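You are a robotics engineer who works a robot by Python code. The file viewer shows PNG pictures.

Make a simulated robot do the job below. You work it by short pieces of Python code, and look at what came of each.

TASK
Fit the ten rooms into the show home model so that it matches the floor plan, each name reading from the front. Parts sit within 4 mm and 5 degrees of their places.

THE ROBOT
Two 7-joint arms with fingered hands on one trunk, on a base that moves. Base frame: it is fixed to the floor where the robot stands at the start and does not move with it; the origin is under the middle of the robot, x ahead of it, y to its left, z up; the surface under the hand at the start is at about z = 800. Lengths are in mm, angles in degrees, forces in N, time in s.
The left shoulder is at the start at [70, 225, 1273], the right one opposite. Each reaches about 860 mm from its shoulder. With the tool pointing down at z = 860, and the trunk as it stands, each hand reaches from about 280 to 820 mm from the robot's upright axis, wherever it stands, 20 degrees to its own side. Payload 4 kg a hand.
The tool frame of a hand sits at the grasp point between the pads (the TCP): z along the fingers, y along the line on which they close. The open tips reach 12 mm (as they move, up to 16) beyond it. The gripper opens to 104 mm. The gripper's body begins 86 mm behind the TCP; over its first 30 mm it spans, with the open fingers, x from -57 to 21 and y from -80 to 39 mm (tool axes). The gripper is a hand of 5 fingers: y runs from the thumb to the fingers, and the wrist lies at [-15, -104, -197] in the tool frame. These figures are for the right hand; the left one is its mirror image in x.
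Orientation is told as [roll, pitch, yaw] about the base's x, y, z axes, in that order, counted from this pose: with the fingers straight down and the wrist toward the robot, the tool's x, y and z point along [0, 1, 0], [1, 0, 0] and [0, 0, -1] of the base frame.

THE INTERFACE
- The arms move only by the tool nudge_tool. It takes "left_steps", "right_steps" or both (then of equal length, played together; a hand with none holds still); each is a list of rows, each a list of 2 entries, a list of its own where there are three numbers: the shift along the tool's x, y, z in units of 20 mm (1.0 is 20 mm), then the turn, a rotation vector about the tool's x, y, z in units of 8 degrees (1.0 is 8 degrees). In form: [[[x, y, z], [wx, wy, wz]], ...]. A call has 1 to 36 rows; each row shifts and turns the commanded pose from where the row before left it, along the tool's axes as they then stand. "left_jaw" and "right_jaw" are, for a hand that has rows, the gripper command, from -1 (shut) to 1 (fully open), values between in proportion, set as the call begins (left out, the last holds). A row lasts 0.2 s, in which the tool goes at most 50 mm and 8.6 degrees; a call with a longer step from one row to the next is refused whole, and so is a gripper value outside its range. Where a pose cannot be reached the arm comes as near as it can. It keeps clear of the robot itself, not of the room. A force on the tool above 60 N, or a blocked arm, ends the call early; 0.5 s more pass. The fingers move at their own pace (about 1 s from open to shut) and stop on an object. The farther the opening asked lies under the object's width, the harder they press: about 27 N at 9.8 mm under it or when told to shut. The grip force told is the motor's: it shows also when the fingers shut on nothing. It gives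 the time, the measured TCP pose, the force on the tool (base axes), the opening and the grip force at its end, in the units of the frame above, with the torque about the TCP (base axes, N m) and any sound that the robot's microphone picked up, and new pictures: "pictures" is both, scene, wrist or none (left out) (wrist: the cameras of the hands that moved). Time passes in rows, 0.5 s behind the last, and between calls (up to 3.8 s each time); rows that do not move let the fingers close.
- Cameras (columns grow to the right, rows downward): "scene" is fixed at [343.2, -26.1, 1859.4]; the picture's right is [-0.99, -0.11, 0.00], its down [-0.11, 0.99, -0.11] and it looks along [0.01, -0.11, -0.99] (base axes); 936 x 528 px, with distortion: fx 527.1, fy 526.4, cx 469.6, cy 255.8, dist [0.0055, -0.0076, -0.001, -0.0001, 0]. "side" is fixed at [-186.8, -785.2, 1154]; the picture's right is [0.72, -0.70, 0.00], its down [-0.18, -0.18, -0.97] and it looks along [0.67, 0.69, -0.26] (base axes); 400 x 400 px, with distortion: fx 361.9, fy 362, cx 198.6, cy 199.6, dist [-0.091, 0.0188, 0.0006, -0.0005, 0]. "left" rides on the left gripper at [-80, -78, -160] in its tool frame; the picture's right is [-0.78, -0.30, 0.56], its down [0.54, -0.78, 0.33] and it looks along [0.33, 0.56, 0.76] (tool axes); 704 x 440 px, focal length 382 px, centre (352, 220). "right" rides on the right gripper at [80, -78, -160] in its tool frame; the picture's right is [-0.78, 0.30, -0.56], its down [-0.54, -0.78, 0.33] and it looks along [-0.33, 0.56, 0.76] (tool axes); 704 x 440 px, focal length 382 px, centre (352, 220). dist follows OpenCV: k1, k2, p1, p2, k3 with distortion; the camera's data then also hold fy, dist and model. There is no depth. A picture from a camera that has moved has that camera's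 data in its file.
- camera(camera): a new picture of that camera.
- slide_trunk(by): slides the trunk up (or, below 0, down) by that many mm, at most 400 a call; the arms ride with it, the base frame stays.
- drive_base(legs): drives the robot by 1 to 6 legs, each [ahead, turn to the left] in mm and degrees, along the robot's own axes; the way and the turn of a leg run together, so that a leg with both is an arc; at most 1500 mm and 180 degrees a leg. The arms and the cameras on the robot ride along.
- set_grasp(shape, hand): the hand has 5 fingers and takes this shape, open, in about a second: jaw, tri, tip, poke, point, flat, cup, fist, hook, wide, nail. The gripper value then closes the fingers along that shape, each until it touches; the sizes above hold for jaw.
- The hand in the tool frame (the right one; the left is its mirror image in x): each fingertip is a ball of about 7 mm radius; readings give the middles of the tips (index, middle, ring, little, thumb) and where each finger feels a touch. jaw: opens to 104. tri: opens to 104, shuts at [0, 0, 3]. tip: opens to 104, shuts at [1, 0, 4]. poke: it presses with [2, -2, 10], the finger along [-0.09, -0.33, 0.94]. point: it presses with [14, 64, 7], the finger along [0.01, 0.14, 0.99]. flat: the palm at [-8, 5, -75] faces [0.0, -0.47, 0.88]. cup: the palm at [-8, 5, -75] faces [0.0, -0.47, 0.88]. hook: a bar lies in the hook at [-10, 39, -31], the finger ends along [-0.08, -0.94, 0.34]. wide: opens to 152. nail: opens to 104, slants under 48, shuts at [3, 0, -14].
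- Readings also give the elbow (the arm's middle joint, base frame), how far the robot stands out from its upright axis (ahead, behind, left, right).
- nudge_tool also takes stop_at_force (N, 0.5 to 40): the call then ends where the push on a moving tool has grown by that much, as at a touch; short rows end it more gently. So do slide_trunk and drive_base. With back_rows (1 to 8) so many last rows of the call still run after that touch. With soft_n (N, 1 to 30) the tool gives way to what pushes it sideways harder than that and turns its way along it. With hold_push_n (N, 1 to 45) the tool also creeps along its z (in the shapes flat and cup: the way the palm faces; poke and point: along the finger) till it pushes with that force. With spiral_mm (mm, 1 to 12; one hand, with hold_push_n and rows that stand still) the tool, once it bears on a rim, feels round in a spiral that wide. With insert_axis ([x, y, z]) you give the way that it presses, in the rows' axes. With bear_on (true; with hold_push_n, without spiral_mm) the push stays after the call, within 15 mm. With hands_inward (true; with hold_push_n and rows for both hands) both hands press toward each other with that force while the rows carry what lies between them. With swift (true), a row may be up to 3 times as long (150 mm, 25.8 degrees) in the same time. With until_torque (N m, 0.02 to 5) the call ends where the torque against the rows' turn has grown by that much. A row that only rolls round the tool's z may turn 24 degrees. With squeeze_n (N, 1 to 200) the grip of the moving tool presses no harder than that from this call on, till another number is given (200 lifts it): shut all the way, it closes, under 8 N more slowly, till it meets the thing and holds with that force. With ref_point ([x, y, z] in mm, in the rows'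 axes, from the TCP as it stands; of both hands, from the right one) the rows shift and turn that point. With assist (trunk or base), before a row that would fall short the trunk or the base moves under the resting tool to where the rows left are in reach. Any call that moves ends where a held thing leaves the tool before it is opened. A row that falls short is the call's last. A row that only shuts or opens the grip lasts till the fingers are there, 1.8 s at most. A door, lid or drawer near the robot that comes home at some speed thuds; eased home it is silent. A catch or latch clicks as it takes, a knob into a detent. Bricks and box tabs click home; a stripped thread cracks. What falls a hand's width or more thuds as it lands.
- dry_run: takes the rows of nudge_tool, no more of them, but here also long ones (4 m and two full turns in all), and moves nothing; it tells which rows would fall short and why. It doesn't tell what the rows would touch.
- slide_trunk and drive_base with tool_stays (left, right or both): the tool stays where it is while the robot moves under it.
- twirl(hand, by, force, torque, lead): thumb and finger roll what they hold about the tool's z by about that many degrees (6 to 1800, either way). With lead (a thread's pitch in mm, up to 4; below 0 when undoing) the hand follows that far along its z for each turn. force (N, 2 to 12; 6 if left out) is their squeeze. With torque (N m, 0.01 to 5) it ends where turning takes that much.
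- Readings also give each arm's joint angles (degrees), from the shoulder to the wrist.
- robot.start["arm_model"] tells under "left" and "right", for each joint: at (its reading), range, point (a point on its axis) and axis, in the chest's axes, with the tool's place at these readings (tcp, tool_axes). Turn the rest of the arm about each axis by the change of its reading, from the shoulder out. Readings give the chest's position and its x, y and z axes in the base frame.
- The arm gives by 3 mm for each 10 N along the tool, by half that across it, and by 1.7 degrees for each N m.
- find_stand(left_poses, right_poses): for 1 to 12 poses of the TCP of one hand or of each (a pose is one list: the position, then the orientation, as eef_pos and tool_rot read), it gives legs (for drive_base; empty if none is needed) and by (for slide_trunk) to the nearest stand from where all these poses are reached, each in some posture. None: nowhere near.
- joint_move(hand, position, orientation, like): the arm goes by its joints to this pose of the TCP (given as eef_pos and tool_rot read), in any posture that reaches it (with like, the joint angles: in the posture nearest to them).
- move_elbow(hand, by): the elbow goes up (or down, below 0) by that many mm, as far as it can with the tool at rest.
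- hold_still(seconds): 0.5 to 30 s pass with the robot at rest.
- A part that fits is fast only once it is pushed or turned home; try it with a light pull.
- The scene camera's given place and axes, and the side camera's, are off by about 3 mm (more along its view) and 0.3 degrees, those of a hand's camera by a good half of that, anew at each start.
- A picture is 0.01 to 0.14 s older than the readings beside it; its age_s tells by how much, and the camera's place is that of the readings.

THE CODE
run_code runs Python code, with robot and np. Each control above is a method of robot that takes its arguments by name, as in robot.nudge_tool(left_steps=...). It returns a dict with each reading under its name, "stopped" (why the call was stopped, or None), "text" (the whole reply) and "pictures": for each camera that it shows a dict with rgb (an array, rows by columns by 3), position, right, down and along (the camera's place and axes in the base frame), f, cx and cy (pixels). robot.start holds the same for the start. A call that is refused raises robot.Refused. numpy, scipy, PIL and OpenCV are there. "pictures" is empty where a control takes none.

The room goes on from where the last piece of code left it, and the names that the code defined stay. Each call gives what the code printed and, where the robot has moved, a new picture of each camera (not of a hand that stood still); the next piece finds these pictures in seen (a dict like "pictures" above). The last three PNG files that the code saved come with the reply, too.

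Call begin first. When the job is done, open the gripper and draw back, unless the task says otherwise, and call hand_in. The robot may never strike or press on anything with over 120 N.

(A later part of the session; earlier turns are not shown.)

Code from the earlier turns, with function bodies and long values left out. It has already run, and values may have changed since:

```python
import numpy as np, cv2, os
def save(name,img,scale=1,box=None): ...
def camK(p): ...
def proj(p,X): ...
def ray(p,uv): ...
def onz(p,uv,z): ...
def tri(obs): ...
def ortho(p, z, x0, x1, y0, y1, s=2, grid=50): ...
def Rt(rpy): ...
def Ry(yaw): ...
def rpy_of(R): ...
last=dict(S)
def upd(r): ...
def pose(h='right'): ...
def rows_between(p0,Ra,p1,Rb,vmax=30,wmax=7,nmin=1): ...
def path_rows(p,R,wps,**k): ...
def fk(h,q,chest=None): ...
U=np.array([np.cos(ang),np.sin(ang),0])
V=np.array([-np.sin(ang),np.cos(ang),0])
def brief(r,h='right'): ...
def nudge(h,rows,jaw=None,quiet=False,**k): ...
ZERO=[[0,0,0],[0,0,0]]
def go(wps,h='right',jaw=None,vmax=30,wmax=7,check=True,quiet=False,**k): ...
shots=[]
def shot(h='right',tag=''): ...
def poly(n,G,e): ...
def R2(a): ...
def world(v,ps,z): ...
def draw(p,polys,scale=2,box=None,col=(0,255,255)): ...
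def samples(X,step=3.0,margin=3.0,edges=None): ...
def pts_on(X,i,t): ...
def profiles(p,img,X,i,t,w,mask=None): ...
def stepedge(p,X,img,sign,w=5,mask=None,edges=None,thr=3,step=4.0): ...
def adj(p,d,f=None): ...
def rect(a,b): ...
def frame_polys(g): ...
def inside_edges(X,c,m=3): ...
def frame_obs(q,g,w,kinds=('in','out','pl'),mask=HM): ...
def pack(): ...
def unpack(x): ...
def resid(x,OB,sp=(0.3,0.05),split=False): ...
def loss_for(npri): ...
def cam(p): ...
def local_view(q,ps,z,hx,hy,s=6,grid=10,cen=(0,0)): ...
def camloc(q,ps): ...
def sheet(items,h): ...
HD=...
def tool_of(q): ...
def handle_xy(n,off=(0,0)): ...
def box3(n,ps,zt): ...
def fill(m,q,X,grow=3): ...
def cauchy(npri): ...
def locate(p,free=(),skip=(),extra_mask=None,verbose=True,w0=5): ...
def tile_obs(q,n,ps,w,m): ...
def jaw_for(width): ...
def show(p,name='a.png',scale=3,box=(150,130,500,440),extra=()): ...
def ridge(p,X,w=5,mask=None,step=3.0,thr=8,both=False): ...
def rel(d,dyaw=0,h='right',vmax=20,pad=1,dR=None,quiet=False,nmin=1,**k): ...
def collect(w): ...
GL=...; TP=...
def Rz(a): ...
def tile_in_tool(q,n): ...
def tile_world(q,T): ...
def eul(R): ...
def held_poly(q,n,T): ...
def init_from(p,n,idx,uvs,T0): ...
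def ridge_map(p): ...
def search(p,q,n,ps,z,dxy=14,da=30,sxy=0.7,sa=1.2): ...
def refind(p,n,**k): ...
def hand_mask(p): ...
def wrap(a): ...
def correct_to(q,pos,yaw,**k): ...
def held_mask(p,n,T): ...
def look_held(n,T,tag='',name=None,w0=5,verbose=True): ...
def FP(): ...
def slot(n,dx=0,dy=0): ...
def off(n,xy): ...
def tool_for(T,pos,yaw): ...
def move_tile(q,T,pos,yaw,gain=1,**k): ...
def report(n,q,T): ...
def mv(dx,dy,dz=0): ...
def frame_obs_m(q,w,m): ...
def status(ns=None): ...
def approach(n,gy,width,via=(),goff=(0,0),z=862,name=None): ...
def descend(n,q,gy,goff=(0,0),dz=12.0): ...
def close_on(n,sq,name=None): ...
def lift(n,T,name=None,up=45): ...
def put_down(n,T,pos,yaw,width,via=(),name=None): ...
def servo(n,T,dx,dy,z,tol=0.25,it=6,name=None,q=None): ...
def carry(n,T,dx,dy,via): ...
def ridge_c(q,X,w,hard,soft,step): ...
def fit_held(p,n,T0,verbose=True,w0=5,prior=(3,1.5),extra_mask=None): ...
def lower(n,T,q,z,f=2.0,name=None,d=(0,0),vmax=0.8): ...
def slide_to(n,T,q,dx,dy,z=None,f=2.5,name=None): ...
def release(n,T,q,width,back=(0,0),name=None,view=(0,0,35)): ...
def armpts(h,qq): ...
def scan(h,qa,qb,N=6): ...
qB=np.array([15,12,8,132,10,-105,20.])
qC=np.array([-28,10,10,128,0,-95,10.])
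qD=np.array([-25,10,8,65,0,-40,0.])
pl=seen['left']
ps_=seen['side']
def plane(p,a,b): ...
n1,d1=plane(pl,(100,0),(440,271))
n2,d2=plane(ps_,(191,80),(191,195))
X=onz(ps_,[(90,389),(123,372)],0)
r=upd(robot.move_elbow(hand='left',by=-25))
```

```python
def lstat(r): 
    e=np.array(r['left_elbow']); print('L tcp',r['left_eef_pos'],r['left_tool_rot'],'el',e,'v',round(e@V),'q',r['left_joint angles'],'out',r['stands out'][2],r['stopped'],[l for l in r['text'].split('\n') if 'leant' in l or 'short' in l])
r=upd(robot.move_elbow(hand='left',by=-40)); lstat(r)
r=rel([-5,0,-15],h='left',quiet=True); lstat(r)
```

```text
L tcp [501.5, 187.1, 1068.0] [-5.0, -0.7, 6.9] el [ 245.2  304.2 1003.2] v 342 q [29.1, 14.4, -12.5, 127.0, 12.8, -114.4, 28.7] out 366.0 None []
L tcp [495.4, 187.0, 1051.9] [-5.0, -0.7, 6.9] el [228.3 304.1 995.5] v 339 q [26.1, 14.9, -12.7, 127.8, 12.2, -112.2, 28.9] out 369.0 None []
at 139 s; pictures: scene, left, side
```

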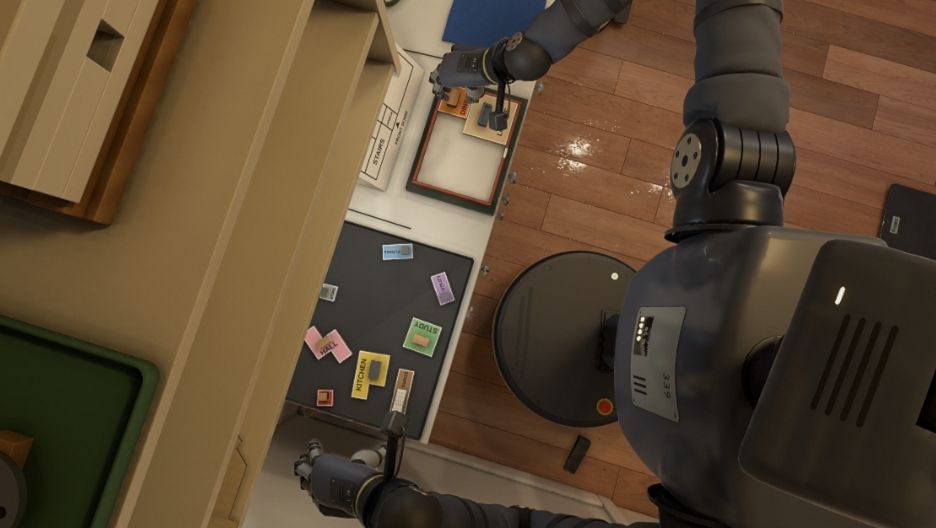

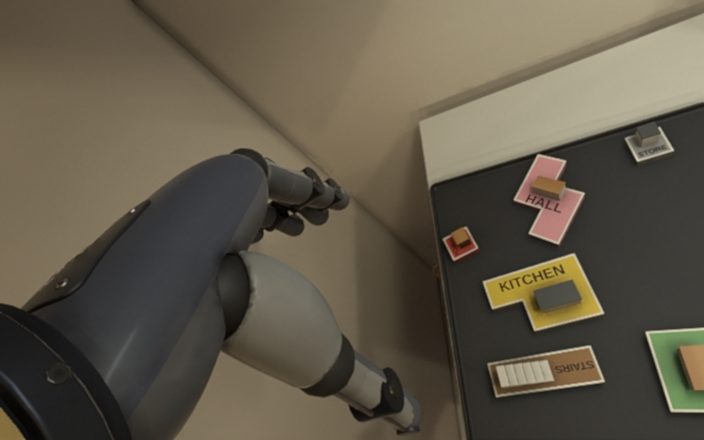

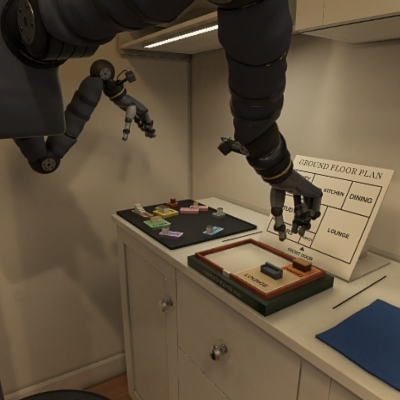

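```python
q0=np.array(last['left_joint angles']); q1=np.array([5,12,2,131,5,-104,18.]); q2=np.array([-32,11,4,124,0,-92,10.])
scan('left',q0,q1,3); scan('left',q1,q2,6)
ok=True
for a,b,N in ((q0,q1,5),(q1,q2,10)):
    for s in np.linspace(0,1,N+1)[1:]:
        A=armpts('left',a+(b-a)*s); H=A['hand']
        assert (H@V).max()<450 and not ((H@U>320)&(H[:,2]<870)).any()
        p_,R_=pose('left'); rows=rows_between(p_,R_,A['t'],A['R'],vmax=15,wmax=3)
        r=nudge('left',rows+[ZERO],quiet=True); lstat(r)
        if r['stopped'] or np.array(r['left_elbow'])@V>365: ok=False; break
    if not ok: break
```

```text
0.0 el [228. 306. 996.] v 340 wr [ 385.  206. 1245.] v 270 tcp [ 495.  187. 1051.] hand v 184 344 umax 526 z 1041 1216
0.5 el [175. 300. 971.] v 326 wr [ 371.  235. 1203.] v 296 tcp [ 474.  223. 1004.] hand v 213 377 umax 497 z 994 1172
1.0 el [117. 294. 955.] v 310 wr [ 347.  264. 1162.] v 320 tcp [439. 267. 958.] hand v 243 417 umax 453 z 948 1125
0.0 el [117. 294. 955.] v 310 wr [ 347.  264. 1162.] v 320 tcp [439. 267. 958.] hand v 243 417 umax 453 z 948 1125
0.2 el [ 76. 293. 952.] v 302 wr [ 335.  266. 1121.] v 320 tcp [403. 274. 909.] hand v 243 417 umax 415 z 891 1078
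0.4 el [ 34. 292. 953.] v 294 wr [ 316.  269. 1082.] v 320 tcp [360. 281. 863.] hand v 242 416 umax 376 z 838 1032
0.6 el [ -7. 291. 960.] v 286 wr [ 291.  272. 1045.] v 318 tcp [311. 288. 823.] hand v 240 414 umax 334 z 791 990
0.8 el [-47. 290. 973.] v 278 wr [ 261.  275. 1011.] v 316 tcp [255. 295. 789.] hand v 237 411 umax 285 z 750 951
1.0 el [-85. 289. 990.] v 270 wr [225. 278. 982.] v 313 tcp [194. 302. 761.] hand v 233 407 umax 229 z 716 918
L tcp [490.5, 201.0, 1032.7] [-5.0, -0.3, 7.9] el [205.4 315.8 988.8] v 347 q [22.0, 16.4, -10.9, 128.5, 12.5, -109.5, 28.6] out 378.0 None []
L tcp [478.1, 214.3, 1013.8] [-4.5, 1.6, 9.8] el [187.7 325.9 981.5] v 354 q [18.3, 17.6, -9.3, 129.3, 12.3, -108.8, 29.0] out 385.0 None []
L tcp [466.5, 232.4, 994.6] [-4.0, 2.1, 11.3] el [161.7 334.2 976.4] v 357 q [13.7, 19.1, -7.3, 130.0, 12.1, -106.1, 28.9] out 396.0 None []
L tcp [454.9, 247.6, 977.6] [-3.0, 2.7, 12.6] el [139.1 339.6 975.9] v 359 q [9.5, 20.6, -5.3, 130.6, 12.0, -104.0, 28.6] out 405.0 None []
L tcp [437.5, 268.5, 957.9] [-1.5, 4.2, 14.3] el [112.7 346.6 972. ] v 361 q [4.7, 22.0, -3.0, 131.0, 11.7, -102.0, 28.5] out 415.0 None []
L tcp [422.1, 271.2, 932.5] [0.0, 7.4, 14.6] el [ 97.  348.4 972.3] v 360 q [1.4, 22.3, -3.4, 130.1, 11.3, -101.4, 28.3] out 417.0 None []
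L tcp [405.5, 271.5, 909.5] [1.6, 10.1, 14.8] el [ 78.  349.9 971.6] v 358 q [-2.1, 22.5, -4.0, 129.5, 10.3, -100.2, 28.3] out 418.0 None []
Traceback (most recent call last):
  File "code39", line 8, in <module>
    assert (H@V).max()<450 and not ((H@U>320)&(H[:,2]<870)).any()
           ^^^^^^^^^^^^^^^^^^^^^^^^^^^^^^^^^^^^^^^^^^^^^^^^^^^^^^
AssertionError
at 146 s; pictures: scene, left, side
```

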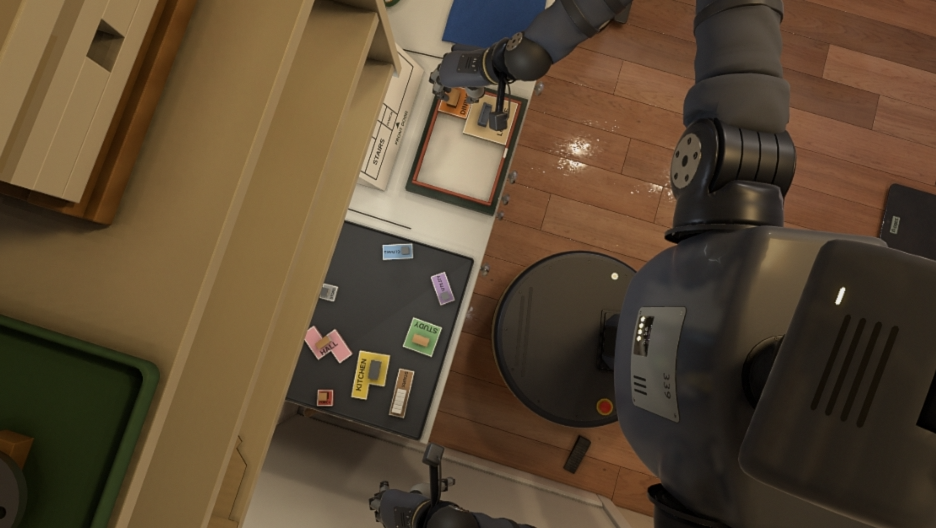

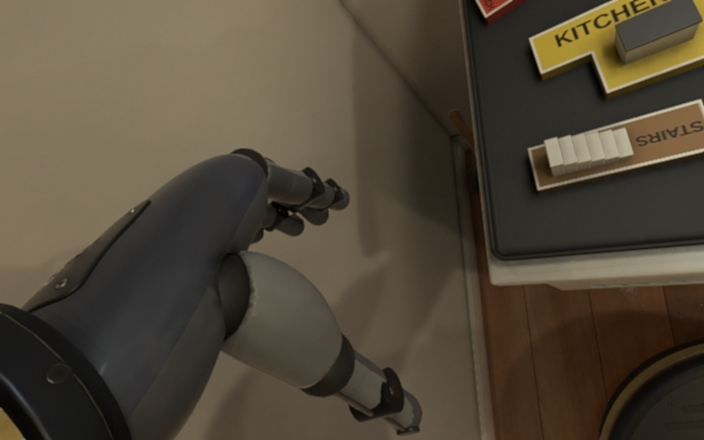

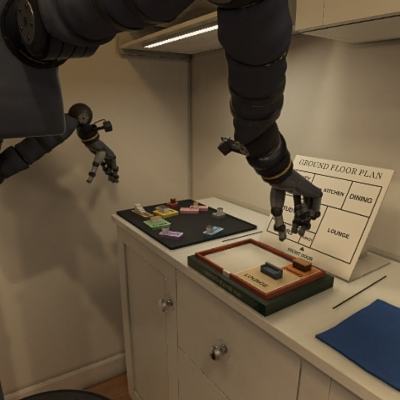

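```python
for s in np.linspace(0,1,11)[3:]:
    A=armpts('left',q1+(q2-q1)*s); H=A['hand']
    assert (H@V).max()<450 and not ((H@U>330)&(H[:,2]<840)&(H@V<320)).any()
    p_,R_=pose('left'); rows=rows_between(p_,R_,A['t'],A['R'],vmax=15,wmax=3)
    r=nudge('left',rows+[ZERO],quiet=True); lstat(r)
    if r['stopped'] or np.array(r['left_elbow'])@V>370: break
def dry(wps):
    p_,R_=pose(); rows,_,_=path_rows(p_,R_,wps,vmax=80,wmax=12); d=robot.dry_run(right_steps=rows); return len(rows),d['text'].split('\n')[0]
for k,ys in (('STAIRS',(-6.1,173.9)),('KITCHEN',(-3.1,86.9)),('HALL',(-47.9,42.1,132.1)),('PORCH',(5.5,95.5)),('STORE',(-8,82)),('STUDY',(76.5,))):
    h=handle_xy(k)
    for y in ys: print(k,y,dry([([480,-50,900],y/2),([h[0],h[1],890],y),([h[0],h[1],827],y)]))
```

```text
L tcp [380.8, 278.0, 884.6] [2.7, 12.7, 14.5] el [ 55.3 357.7 971. ] v 362 q [-7.0, 23.3, -3.3, 129.4, 10.5, -98.0, 27.8] out 423.0 None []
L tcp [359.2, 280.9, 861.9] [4.3, 16.3, 14.5] el [ 34.9 355.4 974.2] v 356 q [-9.9, 23.6, -3.9, 128.1, 10.4, -97.7, 27.3] out 424.0 None []
L tcp [335.8, 284.0, 842.0] [6.0, 19.0, 14.5] el [ 18.7 357.2 977.3] v 355 q [-13.4, 23.9, -4.3, 127.5, 9.5, -96.6, 27.2] out 426.0 None []
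L tcp [311.1, 287.1, 823.7] [7.2, 21.9, 14.6] el [3.000e-01 3.587e+02 9.814e+02] v 353 q [-17.1, 24.4, -4.0, 126.9, 9.7, -95.4, 26.8] out 429.0 None []
L tcp [283.8, 291.6, 803.8] [8.9, 24.7, 15.1] el [-18.1 361.6 990. ] v 353 q [-21.0, 24.7, -4.5, 126.1, 8.7, -93.8, 26.8] out 431.0 None []
L tcp [255.7, 295.5, 789.8] [10.5, 28.2, 14.9] el [-34.4 361.9 994.9] v 350 q [-24.3, 25.2, -4.8, 125.3, 8.8, -93.4, 26.2] out 434.0 None []
L tcp [224.6, 299.2, 774.1] [12.0, 30.8, 15.1] el [ -56.4  363.4 1001.8] v 348 q [-28.7, 25.6, -4.8, 124.9, 8.1, -91.6, 26.1] out 436.0 None []
L tcp [193.4, 301.1, 762.2] [13.3, 34.4, 15.5] el [ -72.3  369.2 1011.7] v 351 q [-32.1, 25.9, -4.8, 124.0, 8.3, -90.8, 25.8] out 438.0 None []
STAIRS -6.1 (9, 'every row is in reach')
STAIRS 173.9 (18, "right hand would fall short: row 17, 18 (row 17: the arm would meet the robot's body; short by 27.0 mm and 10.0 degrees; no clear posture reaches the last pose from here; it does with the base 100.0 mm ahead and 0.0 to the left and the trunk moved by -150.0; it does with the tool turned by [19.0, -23.0, 0.0] degrees about the base axes; with assist the robot looks for a place from which the rows are in reach)")
KITCHEN -3.1 (8, 'every row is in reach')
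KITCHEN 86.9 (10, 'every row is in reach')
HALL -47.9 (9, "right hand would fall short: row 9 (row 9: the arm would meet the robot's body; short by 18.0 mm and 0.0 degrees; the last pose is in reach with the trunk moved by -150.0 mm; with assist the robot looks for a place from which the rows are in reach)")
HALL 42.1 (9, 'every row is in reach')
HALL 132.1 (14, 'right hand would fall short: row 12, 13, 14 (row 12: the arm is stretched; short by 5.0 mm and 2.0 degrees; no clear posture reaches the last pose from here; it does with the base 100.0 mm ahead and 0.0 to the left and the trunk moved by -150.0; with assist the robot looks for a place from which the rows are in reach)')
PORCH 5.5 (10, 'every row is in reach')
PORCH 95.5 (10, 'right hand would fall short: row 9, 10 (row 9: the arm is stretched; short by 10.0 mm and 2.0 degrees; the last pose is in reach with the trunk moved by -150.0 mm; with assist the robot looks for a place from which the rows are in reach)')
STORE -8 (8, 'every row is in reach')
STORE 82 (10, 'every row is in reach')
STUDY 76.5 (10, 'every row is in reach')
at 154 s; pictures: scene, left, side
```

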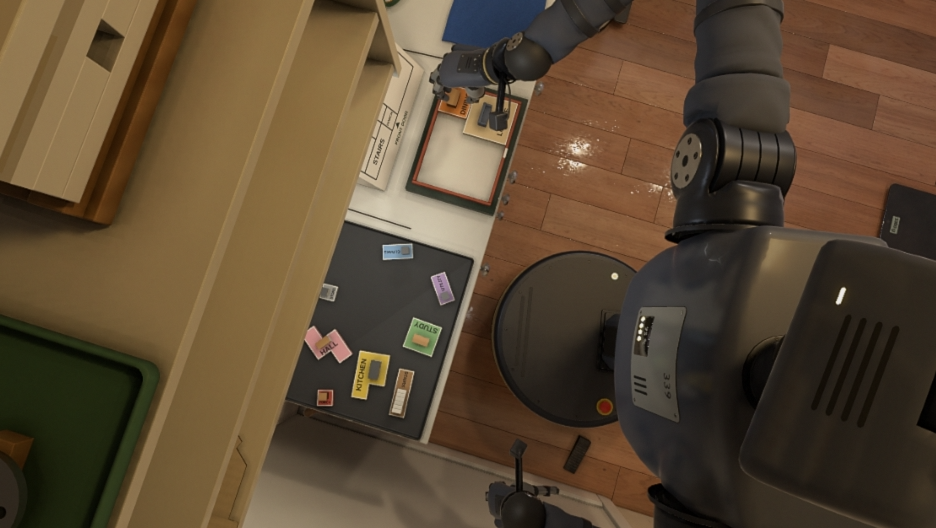

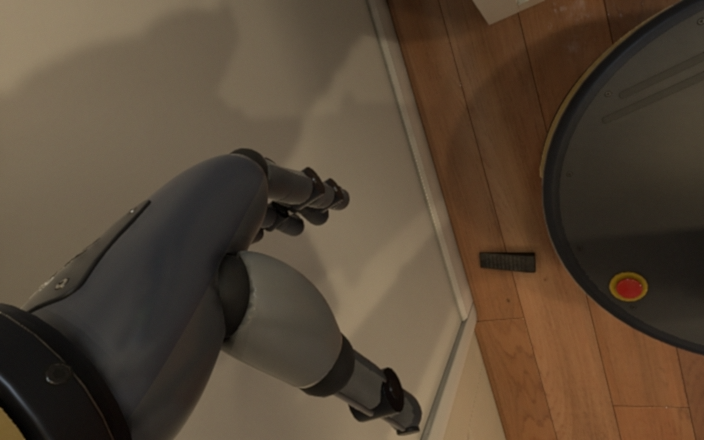

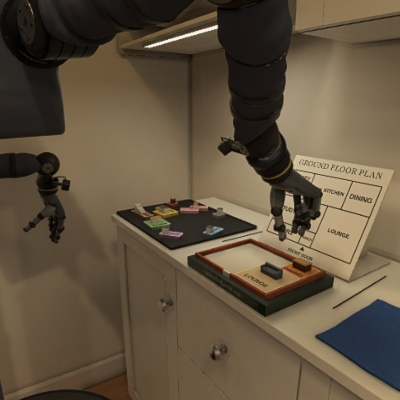

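```python
n='STAIRS'
go([([420,-300,915],0),([500,40,900],50)],jaw=jaw_for(34),quiet=True); pa=shot(tag='st1'); qa_,_=locate(pa)
go([([560,130,890],10)],quiet=True); pb=shot(tag='st2'); qb_,_=locate(pb)
q=approach(n,wrap(TP[n][2]-180),34,z=870)
def side_view(q,ps,x,s=8):
    ys=50-np.arange(100*s)/s; zs=35-np.arange(45*s)/s; Z,Y=np.meshgrid(zs,ys,indexing='ij')
    W=world(np.c_[np.full(Y.size,x),Y.ravel()],ps,0); W[:,2]=GL['zt']+Z.ravel()
    uv=proj(q,W).astype(np.float32).reshape(Y.shape+(2,)); im=cv2.remap(q['rgb'],uv[...,0],uv[...,1],cv2.INTER_CUBIC)
    for y in range(-40,50,10):
        for z in range(0,35,10): cv2.drawMarker(im,(int((50-y)*s),int((35-z)*s)),(255,0,0) if y==0 and z==0 else (0,255,255),cv2.MARKER_CROSS,5,1)
    return im
print([camloc(c,np.array(TP[n])).round() for c in (qa_,qb_,q)])
save('a.png',np.vstack([side_view(qa_,TP[n],-8.5),side_view(q,TP[n],8.5),side_view(cam(shots[-1]),TP[n],-8.5)]))
save('b.png',np.vstack([pa['rgb'],pb['rgb']]),1.6)
```

```text
loc d [-0.19 -0.55  0.26 -0.08 -0.01  0.01] {'STUDY': (105, 0.05), 'STAIRS': (80, 0.04), 'PORCH': (24, 0.03), 'HALL': (7, 0.02), 'KITCHEN': (143, 0.05)} {}
  loc d [ 0.27 -0.55  0.66 -0.08 -0.01  0.02] {'STAIRS': (27, 0.08), 'PORCH': (34, 0.05), 'STORE': (18, 0.04), 'HALL': (13, 0.07), 'KITCHEN': (97, 0.05)} {}
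  loc d [ 0.34 -0.19  0.3  -0.02 -0.03  0.05] {'STUDY': (34, 0.02), 'STAIRS': (25, 0.02), 'PORCH': (34, 0.04), 'HALL': (5, 0.05), 'KITCHEN': (33, 0.02)} {'STAIRS': ([459.5, 134.3, 173.85], [0.13, 0.28, 0.38])}
  found STAIRS [459.5  134.3  173.85] score 11.8 moved [-0.07  0.08 -0.02]
t 161.6 pos [461.5, 157.5, 870.0] rot [-0.1, 0.2, -5.8] F [0.7, 0.2, -0.1] w 33.6 gf 0.2 elb [324.4, -154.7, 1073.9] stop None
    ["right joints allow a turn about the tool's z of: [10.0, -150.0]", 'stops so far: 1']
[array([ 58., 109., 247.]), array([ -6., -60., 235.]), array([  77., -102.,  215.])]
at 162 s; pictures: scene, right, side, a.png, b.png
```

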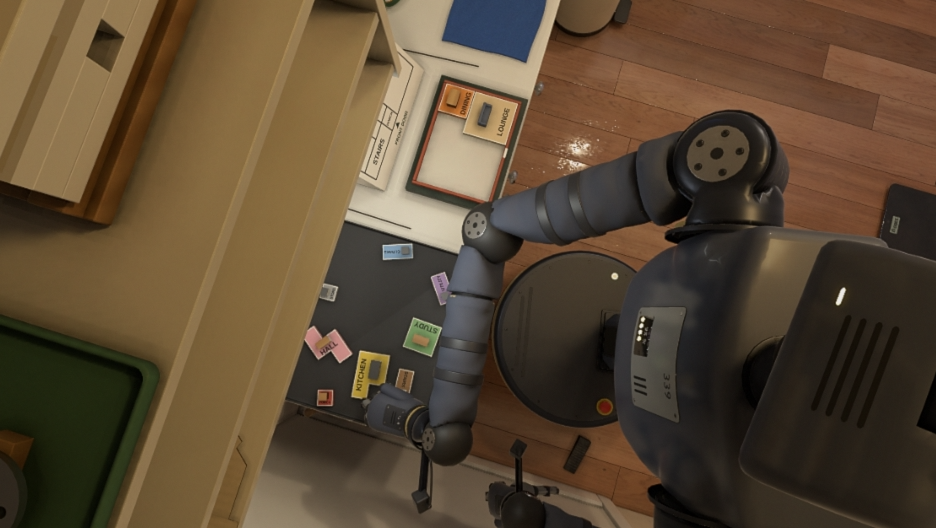

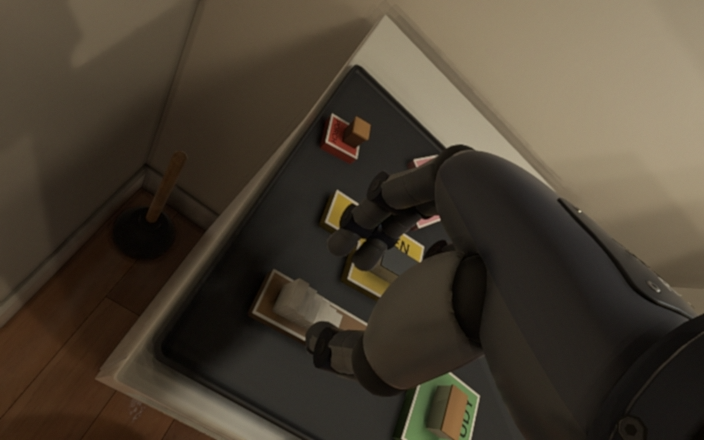

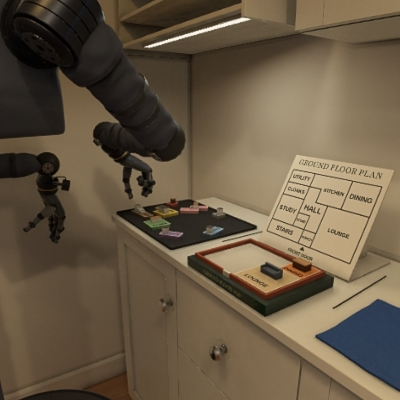

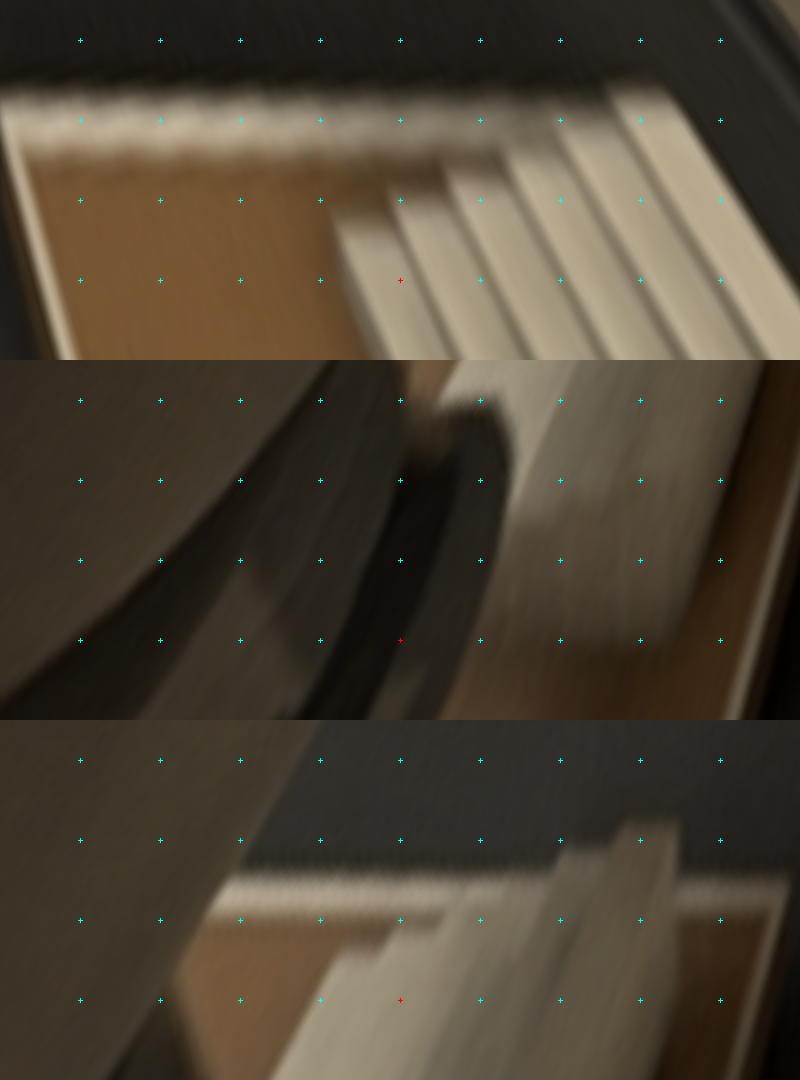

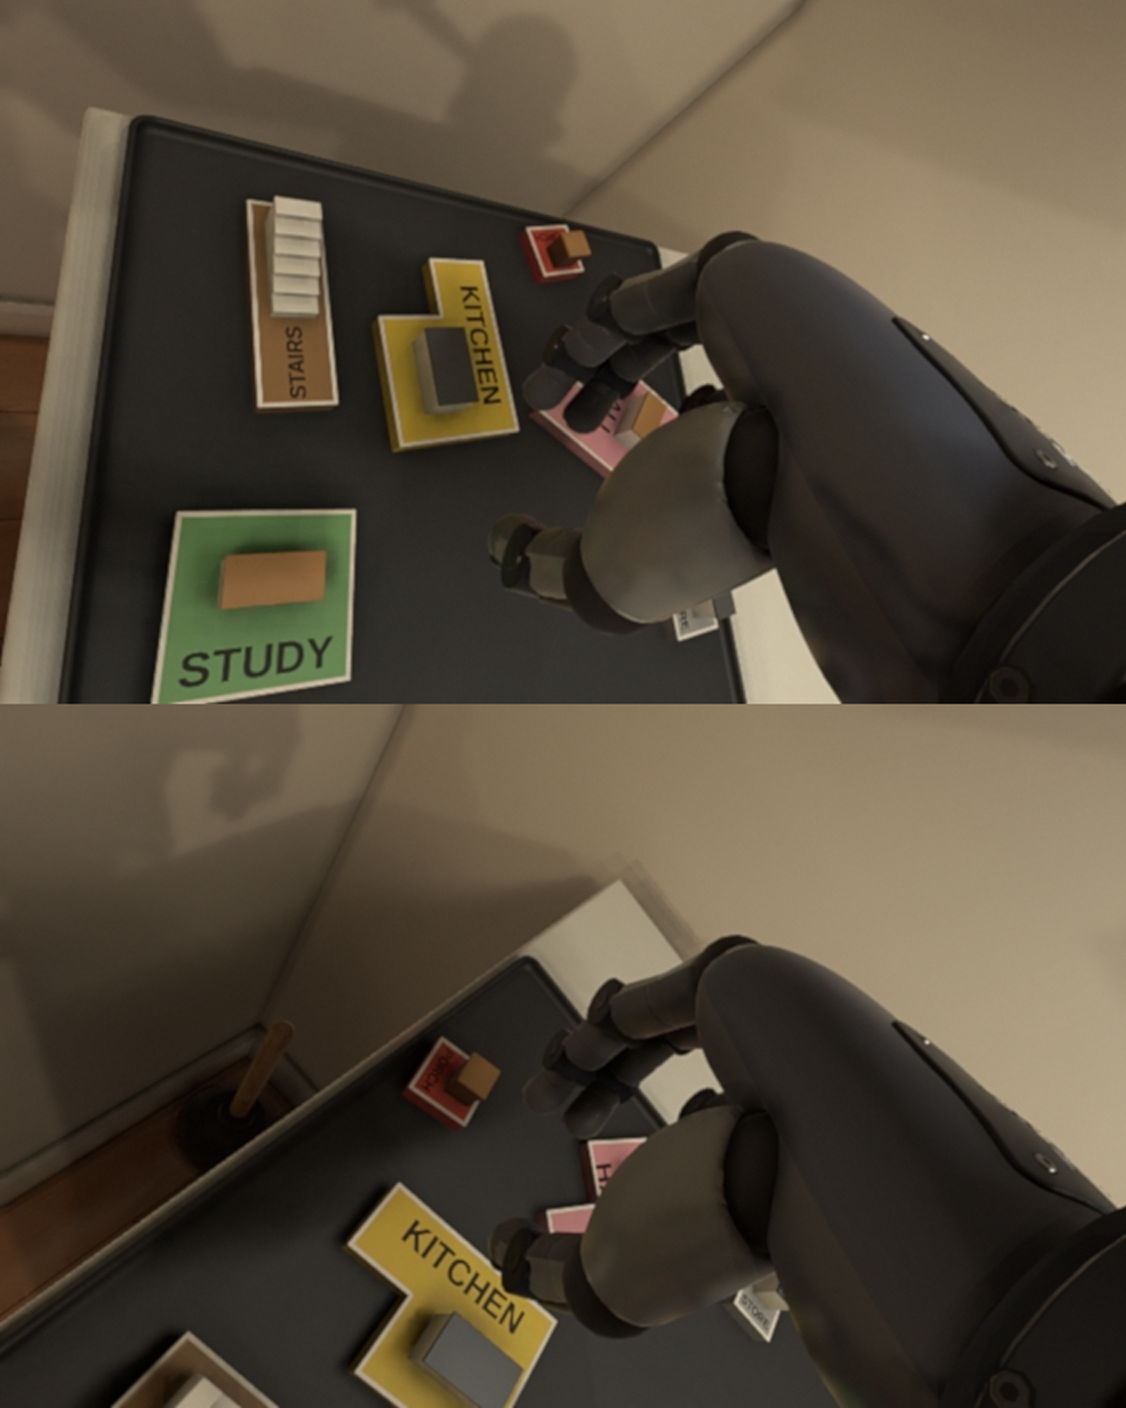

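```python
HD['STAIRS']=(0,-19.5,16.5,30,18)
def box3(n,ps,zt):
    x,y,a,b,h=HD[n]; r=rect(a/2+0.5,b/2+0.5)+[x,y]
    if n=='STAIRS':
        r=rect(8.7,21.5)+[0,-14]; top=world(r,ps,zt); top[:,2]+=np.where(r[:,1]>0,8,22.5)
        return np.vstack([world(r,ps,zt),top,world(np.array([[8.7,-28],[-8.7,-28]]),ps,zt+22.5)])
    if n=='LOUNGE': h=18
    return np.vstack([world(r,ps,zt),world(r,ps,zt+h)])
gy=wrap(TP[n][2]-180); q=descend(n,q,gy,dz=12.3)
q,T=close_on(n,6,'a.png')
p,q,T=lift(n,T,'b.png')
```

```text
err above [ 0.1   0.37 -0.77]
  err down [-0.68  1.12  0.73] [ 0.34  0.28 -6.39]
  err down [-0.61  0.39 -0.18]
t 166.7 pos [459.7, 153.8, 828.0] rot [0.2, 0.3, -6.4] F [0.2, 0.2, 0.4] w 12.1 gf 5.6 elb [312.5, -154.3, 1060.0] stop None
    ['left_mean force: [0.25, 0.21, -0.01]', 'right_mean force: [0.01, 0.01, 0.15]', 'right_touch: [[8.7, 8.2, 3.9], [-9.2, 8.3, 4.3], -, -, [-0.2, -8.5, 2.8]]', "right joints allow a turn about the tool's z of: [10.0, -80.0]", 'stops so far: 1']
  tips [[8.2, 13.8, 3.5], [-8.9, 12.7, 3.8], [-24.7, -7.0, -59.2], [-35.1, -7.4, -65.3], [-0.3, -14.8, 3.4]]
  loc d [ 0.22 -0.38  0.4  -0.06 -0.03 -0.06] {'STUDY': (16, 0.07), 'STAIRS': (25, 0.03), 'PORCH': (34, 0.05), 'HALL': (33, 0.02), 'KITCHEN': (23, 0.03)} {'STAIRS': ([457.96, 134.2, 174.31], [-0.74, -0.0, -0.74])}
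  found STAIRS [457.96 134.2  174.31] score 5.7 moved [-1.54 -0.1   0.46]
  held at [458.93 134.6  826.12] [ -0.67  -0.69 174.27] in tool [-20.04  -0.7   12.49]
t 169.4 pos [461.1, 154.0, 884.2] rot [0.2, 0.3, -6.4] F [-0.4, -0.5, 0.2] w 12.2 gf 6.5 elb [327.5, -162.4, 1080.3] stop None
    ['right_touch: [[8.0, 8.5, 4.8], [-8.3, 8.4, 3.9], -, -, [0.3, -8.9, 2.1]]', "right joints allow a turn about the tool's z of: [20.0, -150.0]", 'stops so far: 1']
  held change [-0.03  0.    0.01  0.02  0.02 -0.04] good pts/edge [0, 14, 8, 0] res 0.03
  loc d [-0.53 -0.23  0.29 -0.03  0.05 -0.05] {'STUDY': (28, 0.03), 'PORCH': (35, 0.05), 'HALL': (19, 0.04), 'KITCHEN': (35, 0.04)} {}
  held at [458.61 133.37 871.81] [ -0.74  -0.73 174.27] in tool [-20.05  -0.67  12.48]
at 169 s; pictures: scene, right, side, a.png, b.png
```

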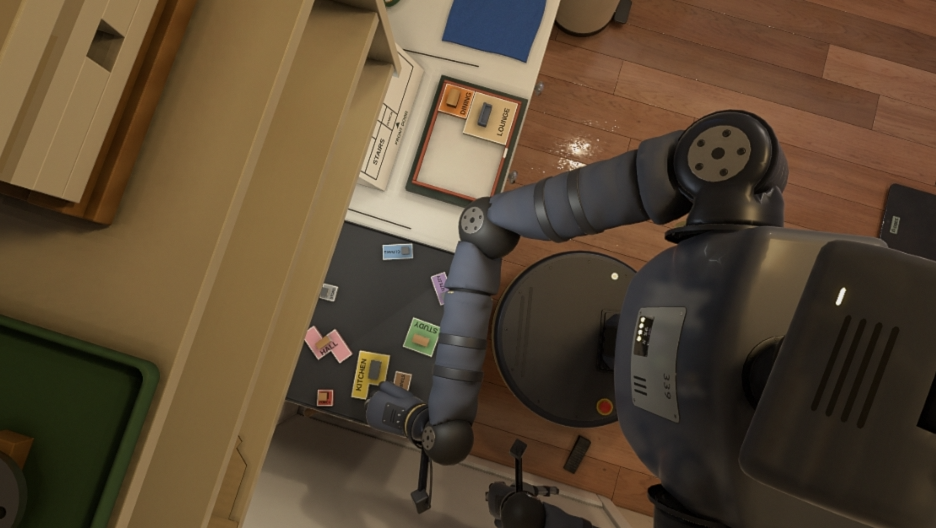

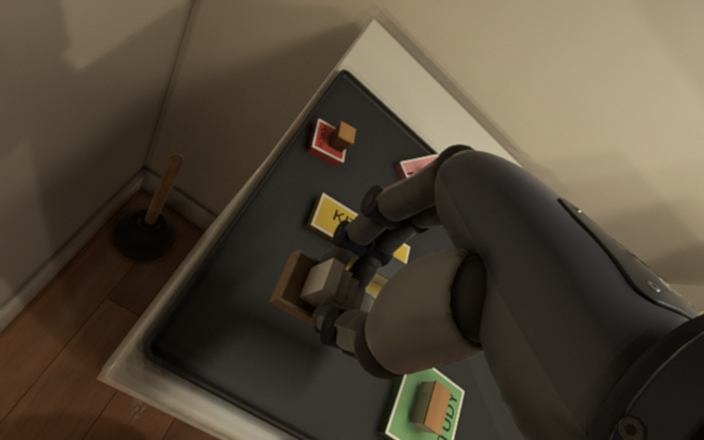

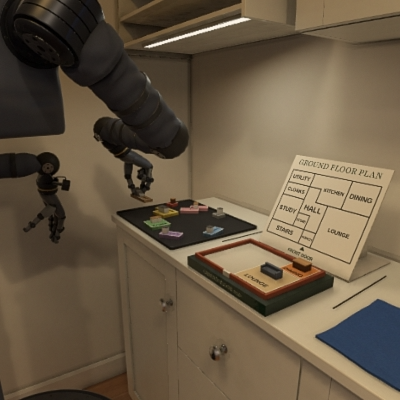

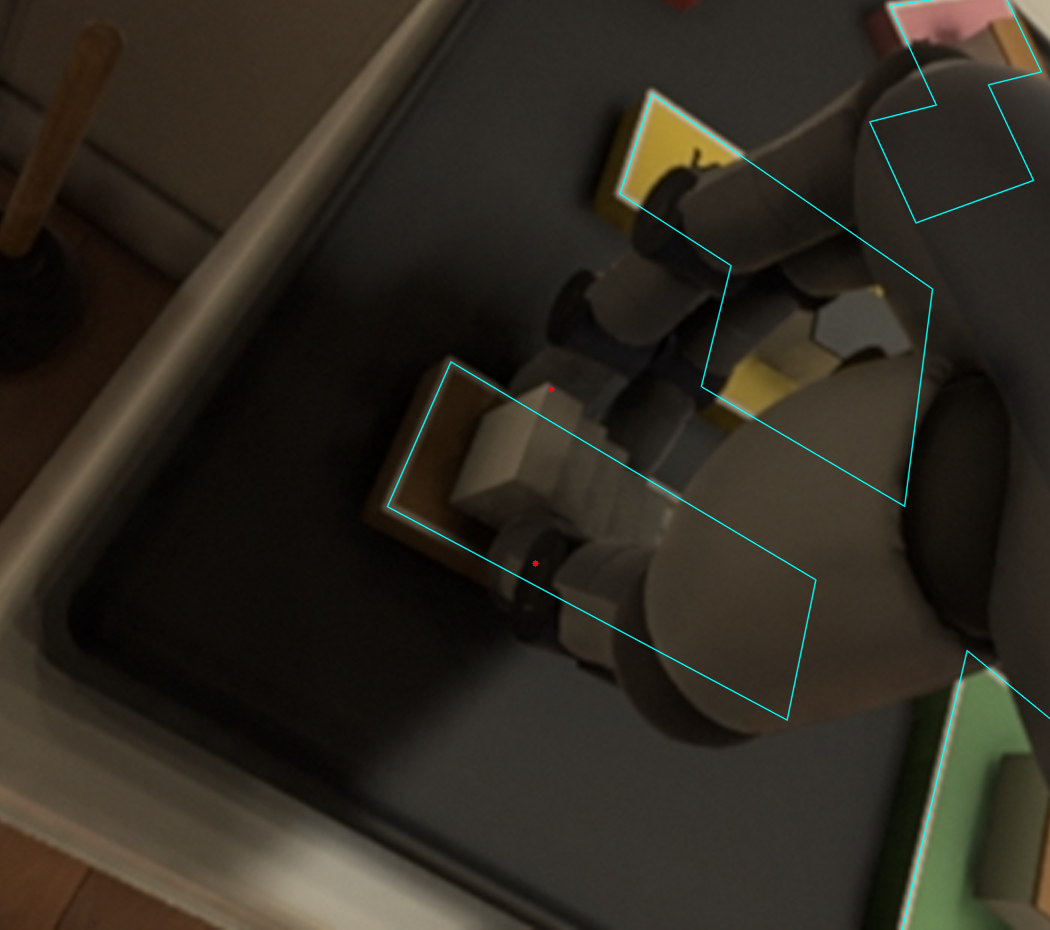

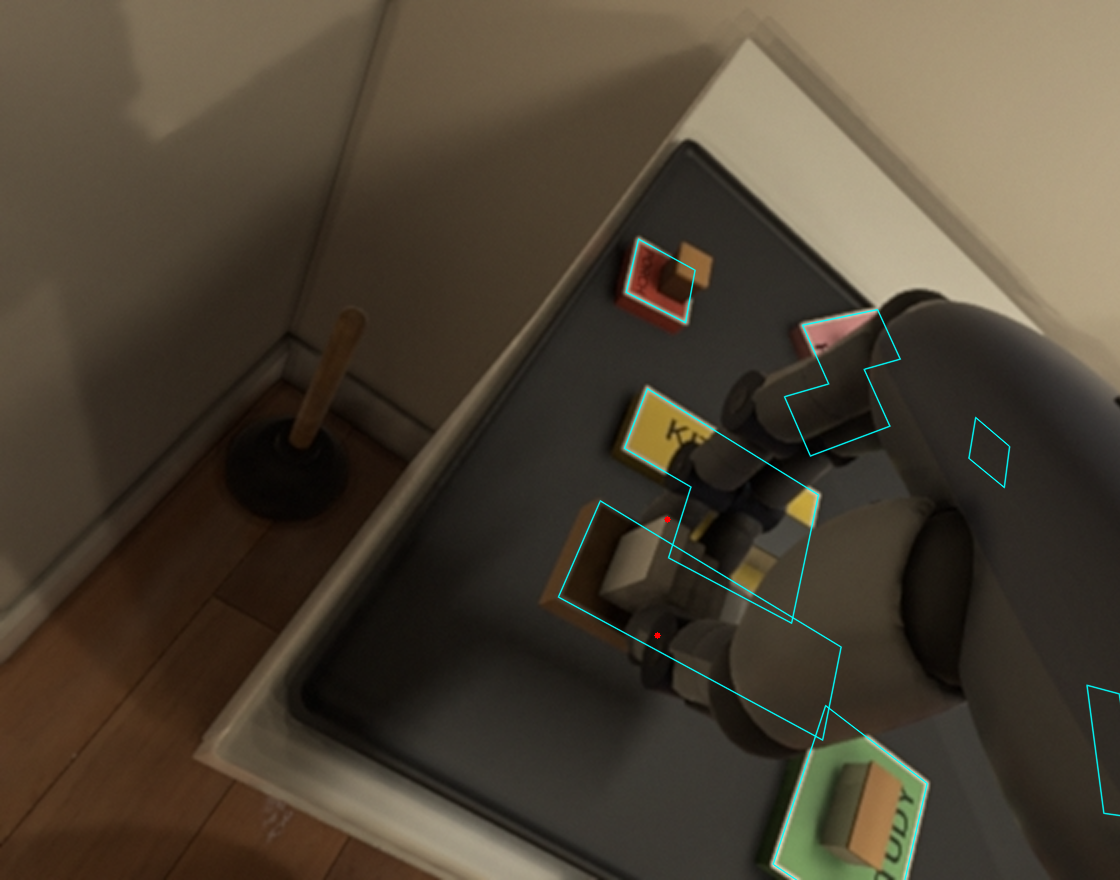

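```python
put_down(n,T,(520,-40),-40,34,via=[([500,50,888],45)],name='a.png')
gy=TP[n][2]
q=approach(n,gy,34,via=[([510,-50,890],50)])
gy=TP[n][2]; q=descend(n,q,gy,dz=12.3)
q,T=close_on(n,6,'b.png')
```

```text
held at [521.71 -40.82 867.61] [  0.47  -0.05 -39.59] in tool [-20.25  -0.89  13.19]
  held at [518.58 -39.51 820.94] [  0.09   0.42 -38.54] in tool [-19.97  -0.59  12.51]
  held at [519.62 -39.45 816.7 ] [  0.09   0.46 -38.55] in tool [-19.97  -0.58  12.51]
  loc d [-0.46  0.57  0.43  0.03  0.07  0.04] {'UTILITY': (70, 0.03), 'CLOAKS': (86, 0.04), 'STUDY': (52, 0.07), 'STAIRS': (47, 0.02), 'HALL': (36, 0.04)} {'STAIRS': ([519.67, -39.57, -38.18], [-0.15, -0.32, 0.37])}
  found STAIRS [519.67 -39.57 -38.18] score 13.9 moved [ 0.05 -0.12  0.37]
  loc d [ 0.5  -0.4  -0.02 -0.05 -0.    0.08] {'UTILITY': (13, 0.11), 'STUDY': (16, 0.06), 'STAIRS': (69, 0.02), 'STORE': (40, 0.05), 'HALL': (86, 0.11), 'KITCHEN': (38, 0.13)} {'STAIRS': ([519.88, -39.49, -38.12], [0.41, 0.28, 0.46])}
  found STAIRS [519.88 -39.49 -38.12] score 19.0 moved [0.21 0.08 0.06]
t 188.9 pos [505.3, -54.6, 861.0] rot [0.1, 0.2, -38.2] F [-0.2, -0.2, 0.2] w 32.1 gf 0.0 elb [319.9, -297.5, 1070.7] stop None
    ["right joints allow a turn about the tool's z of: [70.0, -100.0]", 'stops so far: 1']
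  err above [-0.38  0.56 -0.07]
  err down [0.74 0.2  0.11] [ -0.23  -0.19 -38.16]
t 193.1 pos [508.3, -54.4, 827.5] rot [-0.3, -0.2, -38.2] F [0.5, -0.2, 0.1] w 11.5 gf 6.3 elb [318.4, -293.8, 1064.2] stop None
    ['left_mean force: [-0.03, -0.15, -0.03]', 'right_mean force: [0.1, 0.22, 0.11]', 'right_touch: [[9.7, 7.0, 4.0], [-8.4, 7.8, 3.8], -, -, [-0.6, -9.4, 2.9]]', "right joints allow a turn about the tool's z of: [80.0, -100.0]", 'stops so far: 1']
  tips [[8.9, 12.0, 4.0], [-8.0, 13.5, 4.0], [-25.0, -7.2, -60.8], [-36.3, -7.6, -65.9], [-1.2, -14.9, 2.8]]
  loc d [ 0.11  0.59 -0.71  0.01  0.03  0.06] {'UTILITY': (6, 0.3), 'STAIRS': (61, 0.14), 'STORE': (40, 0.06), 'HALL': (63, 0.07), 'KITCHEN': (34, 0.07)} {'STAIRS': ([518.64, -38.59, -35.02], [0.25, -0.4, 0.69])}
  found STAIRS [518.64 -38.59 -35.02] score 15.4 moved [-1.25  0.9   3.09]
at 193 s; pictures: scene, right, side, a.png, b.png
```

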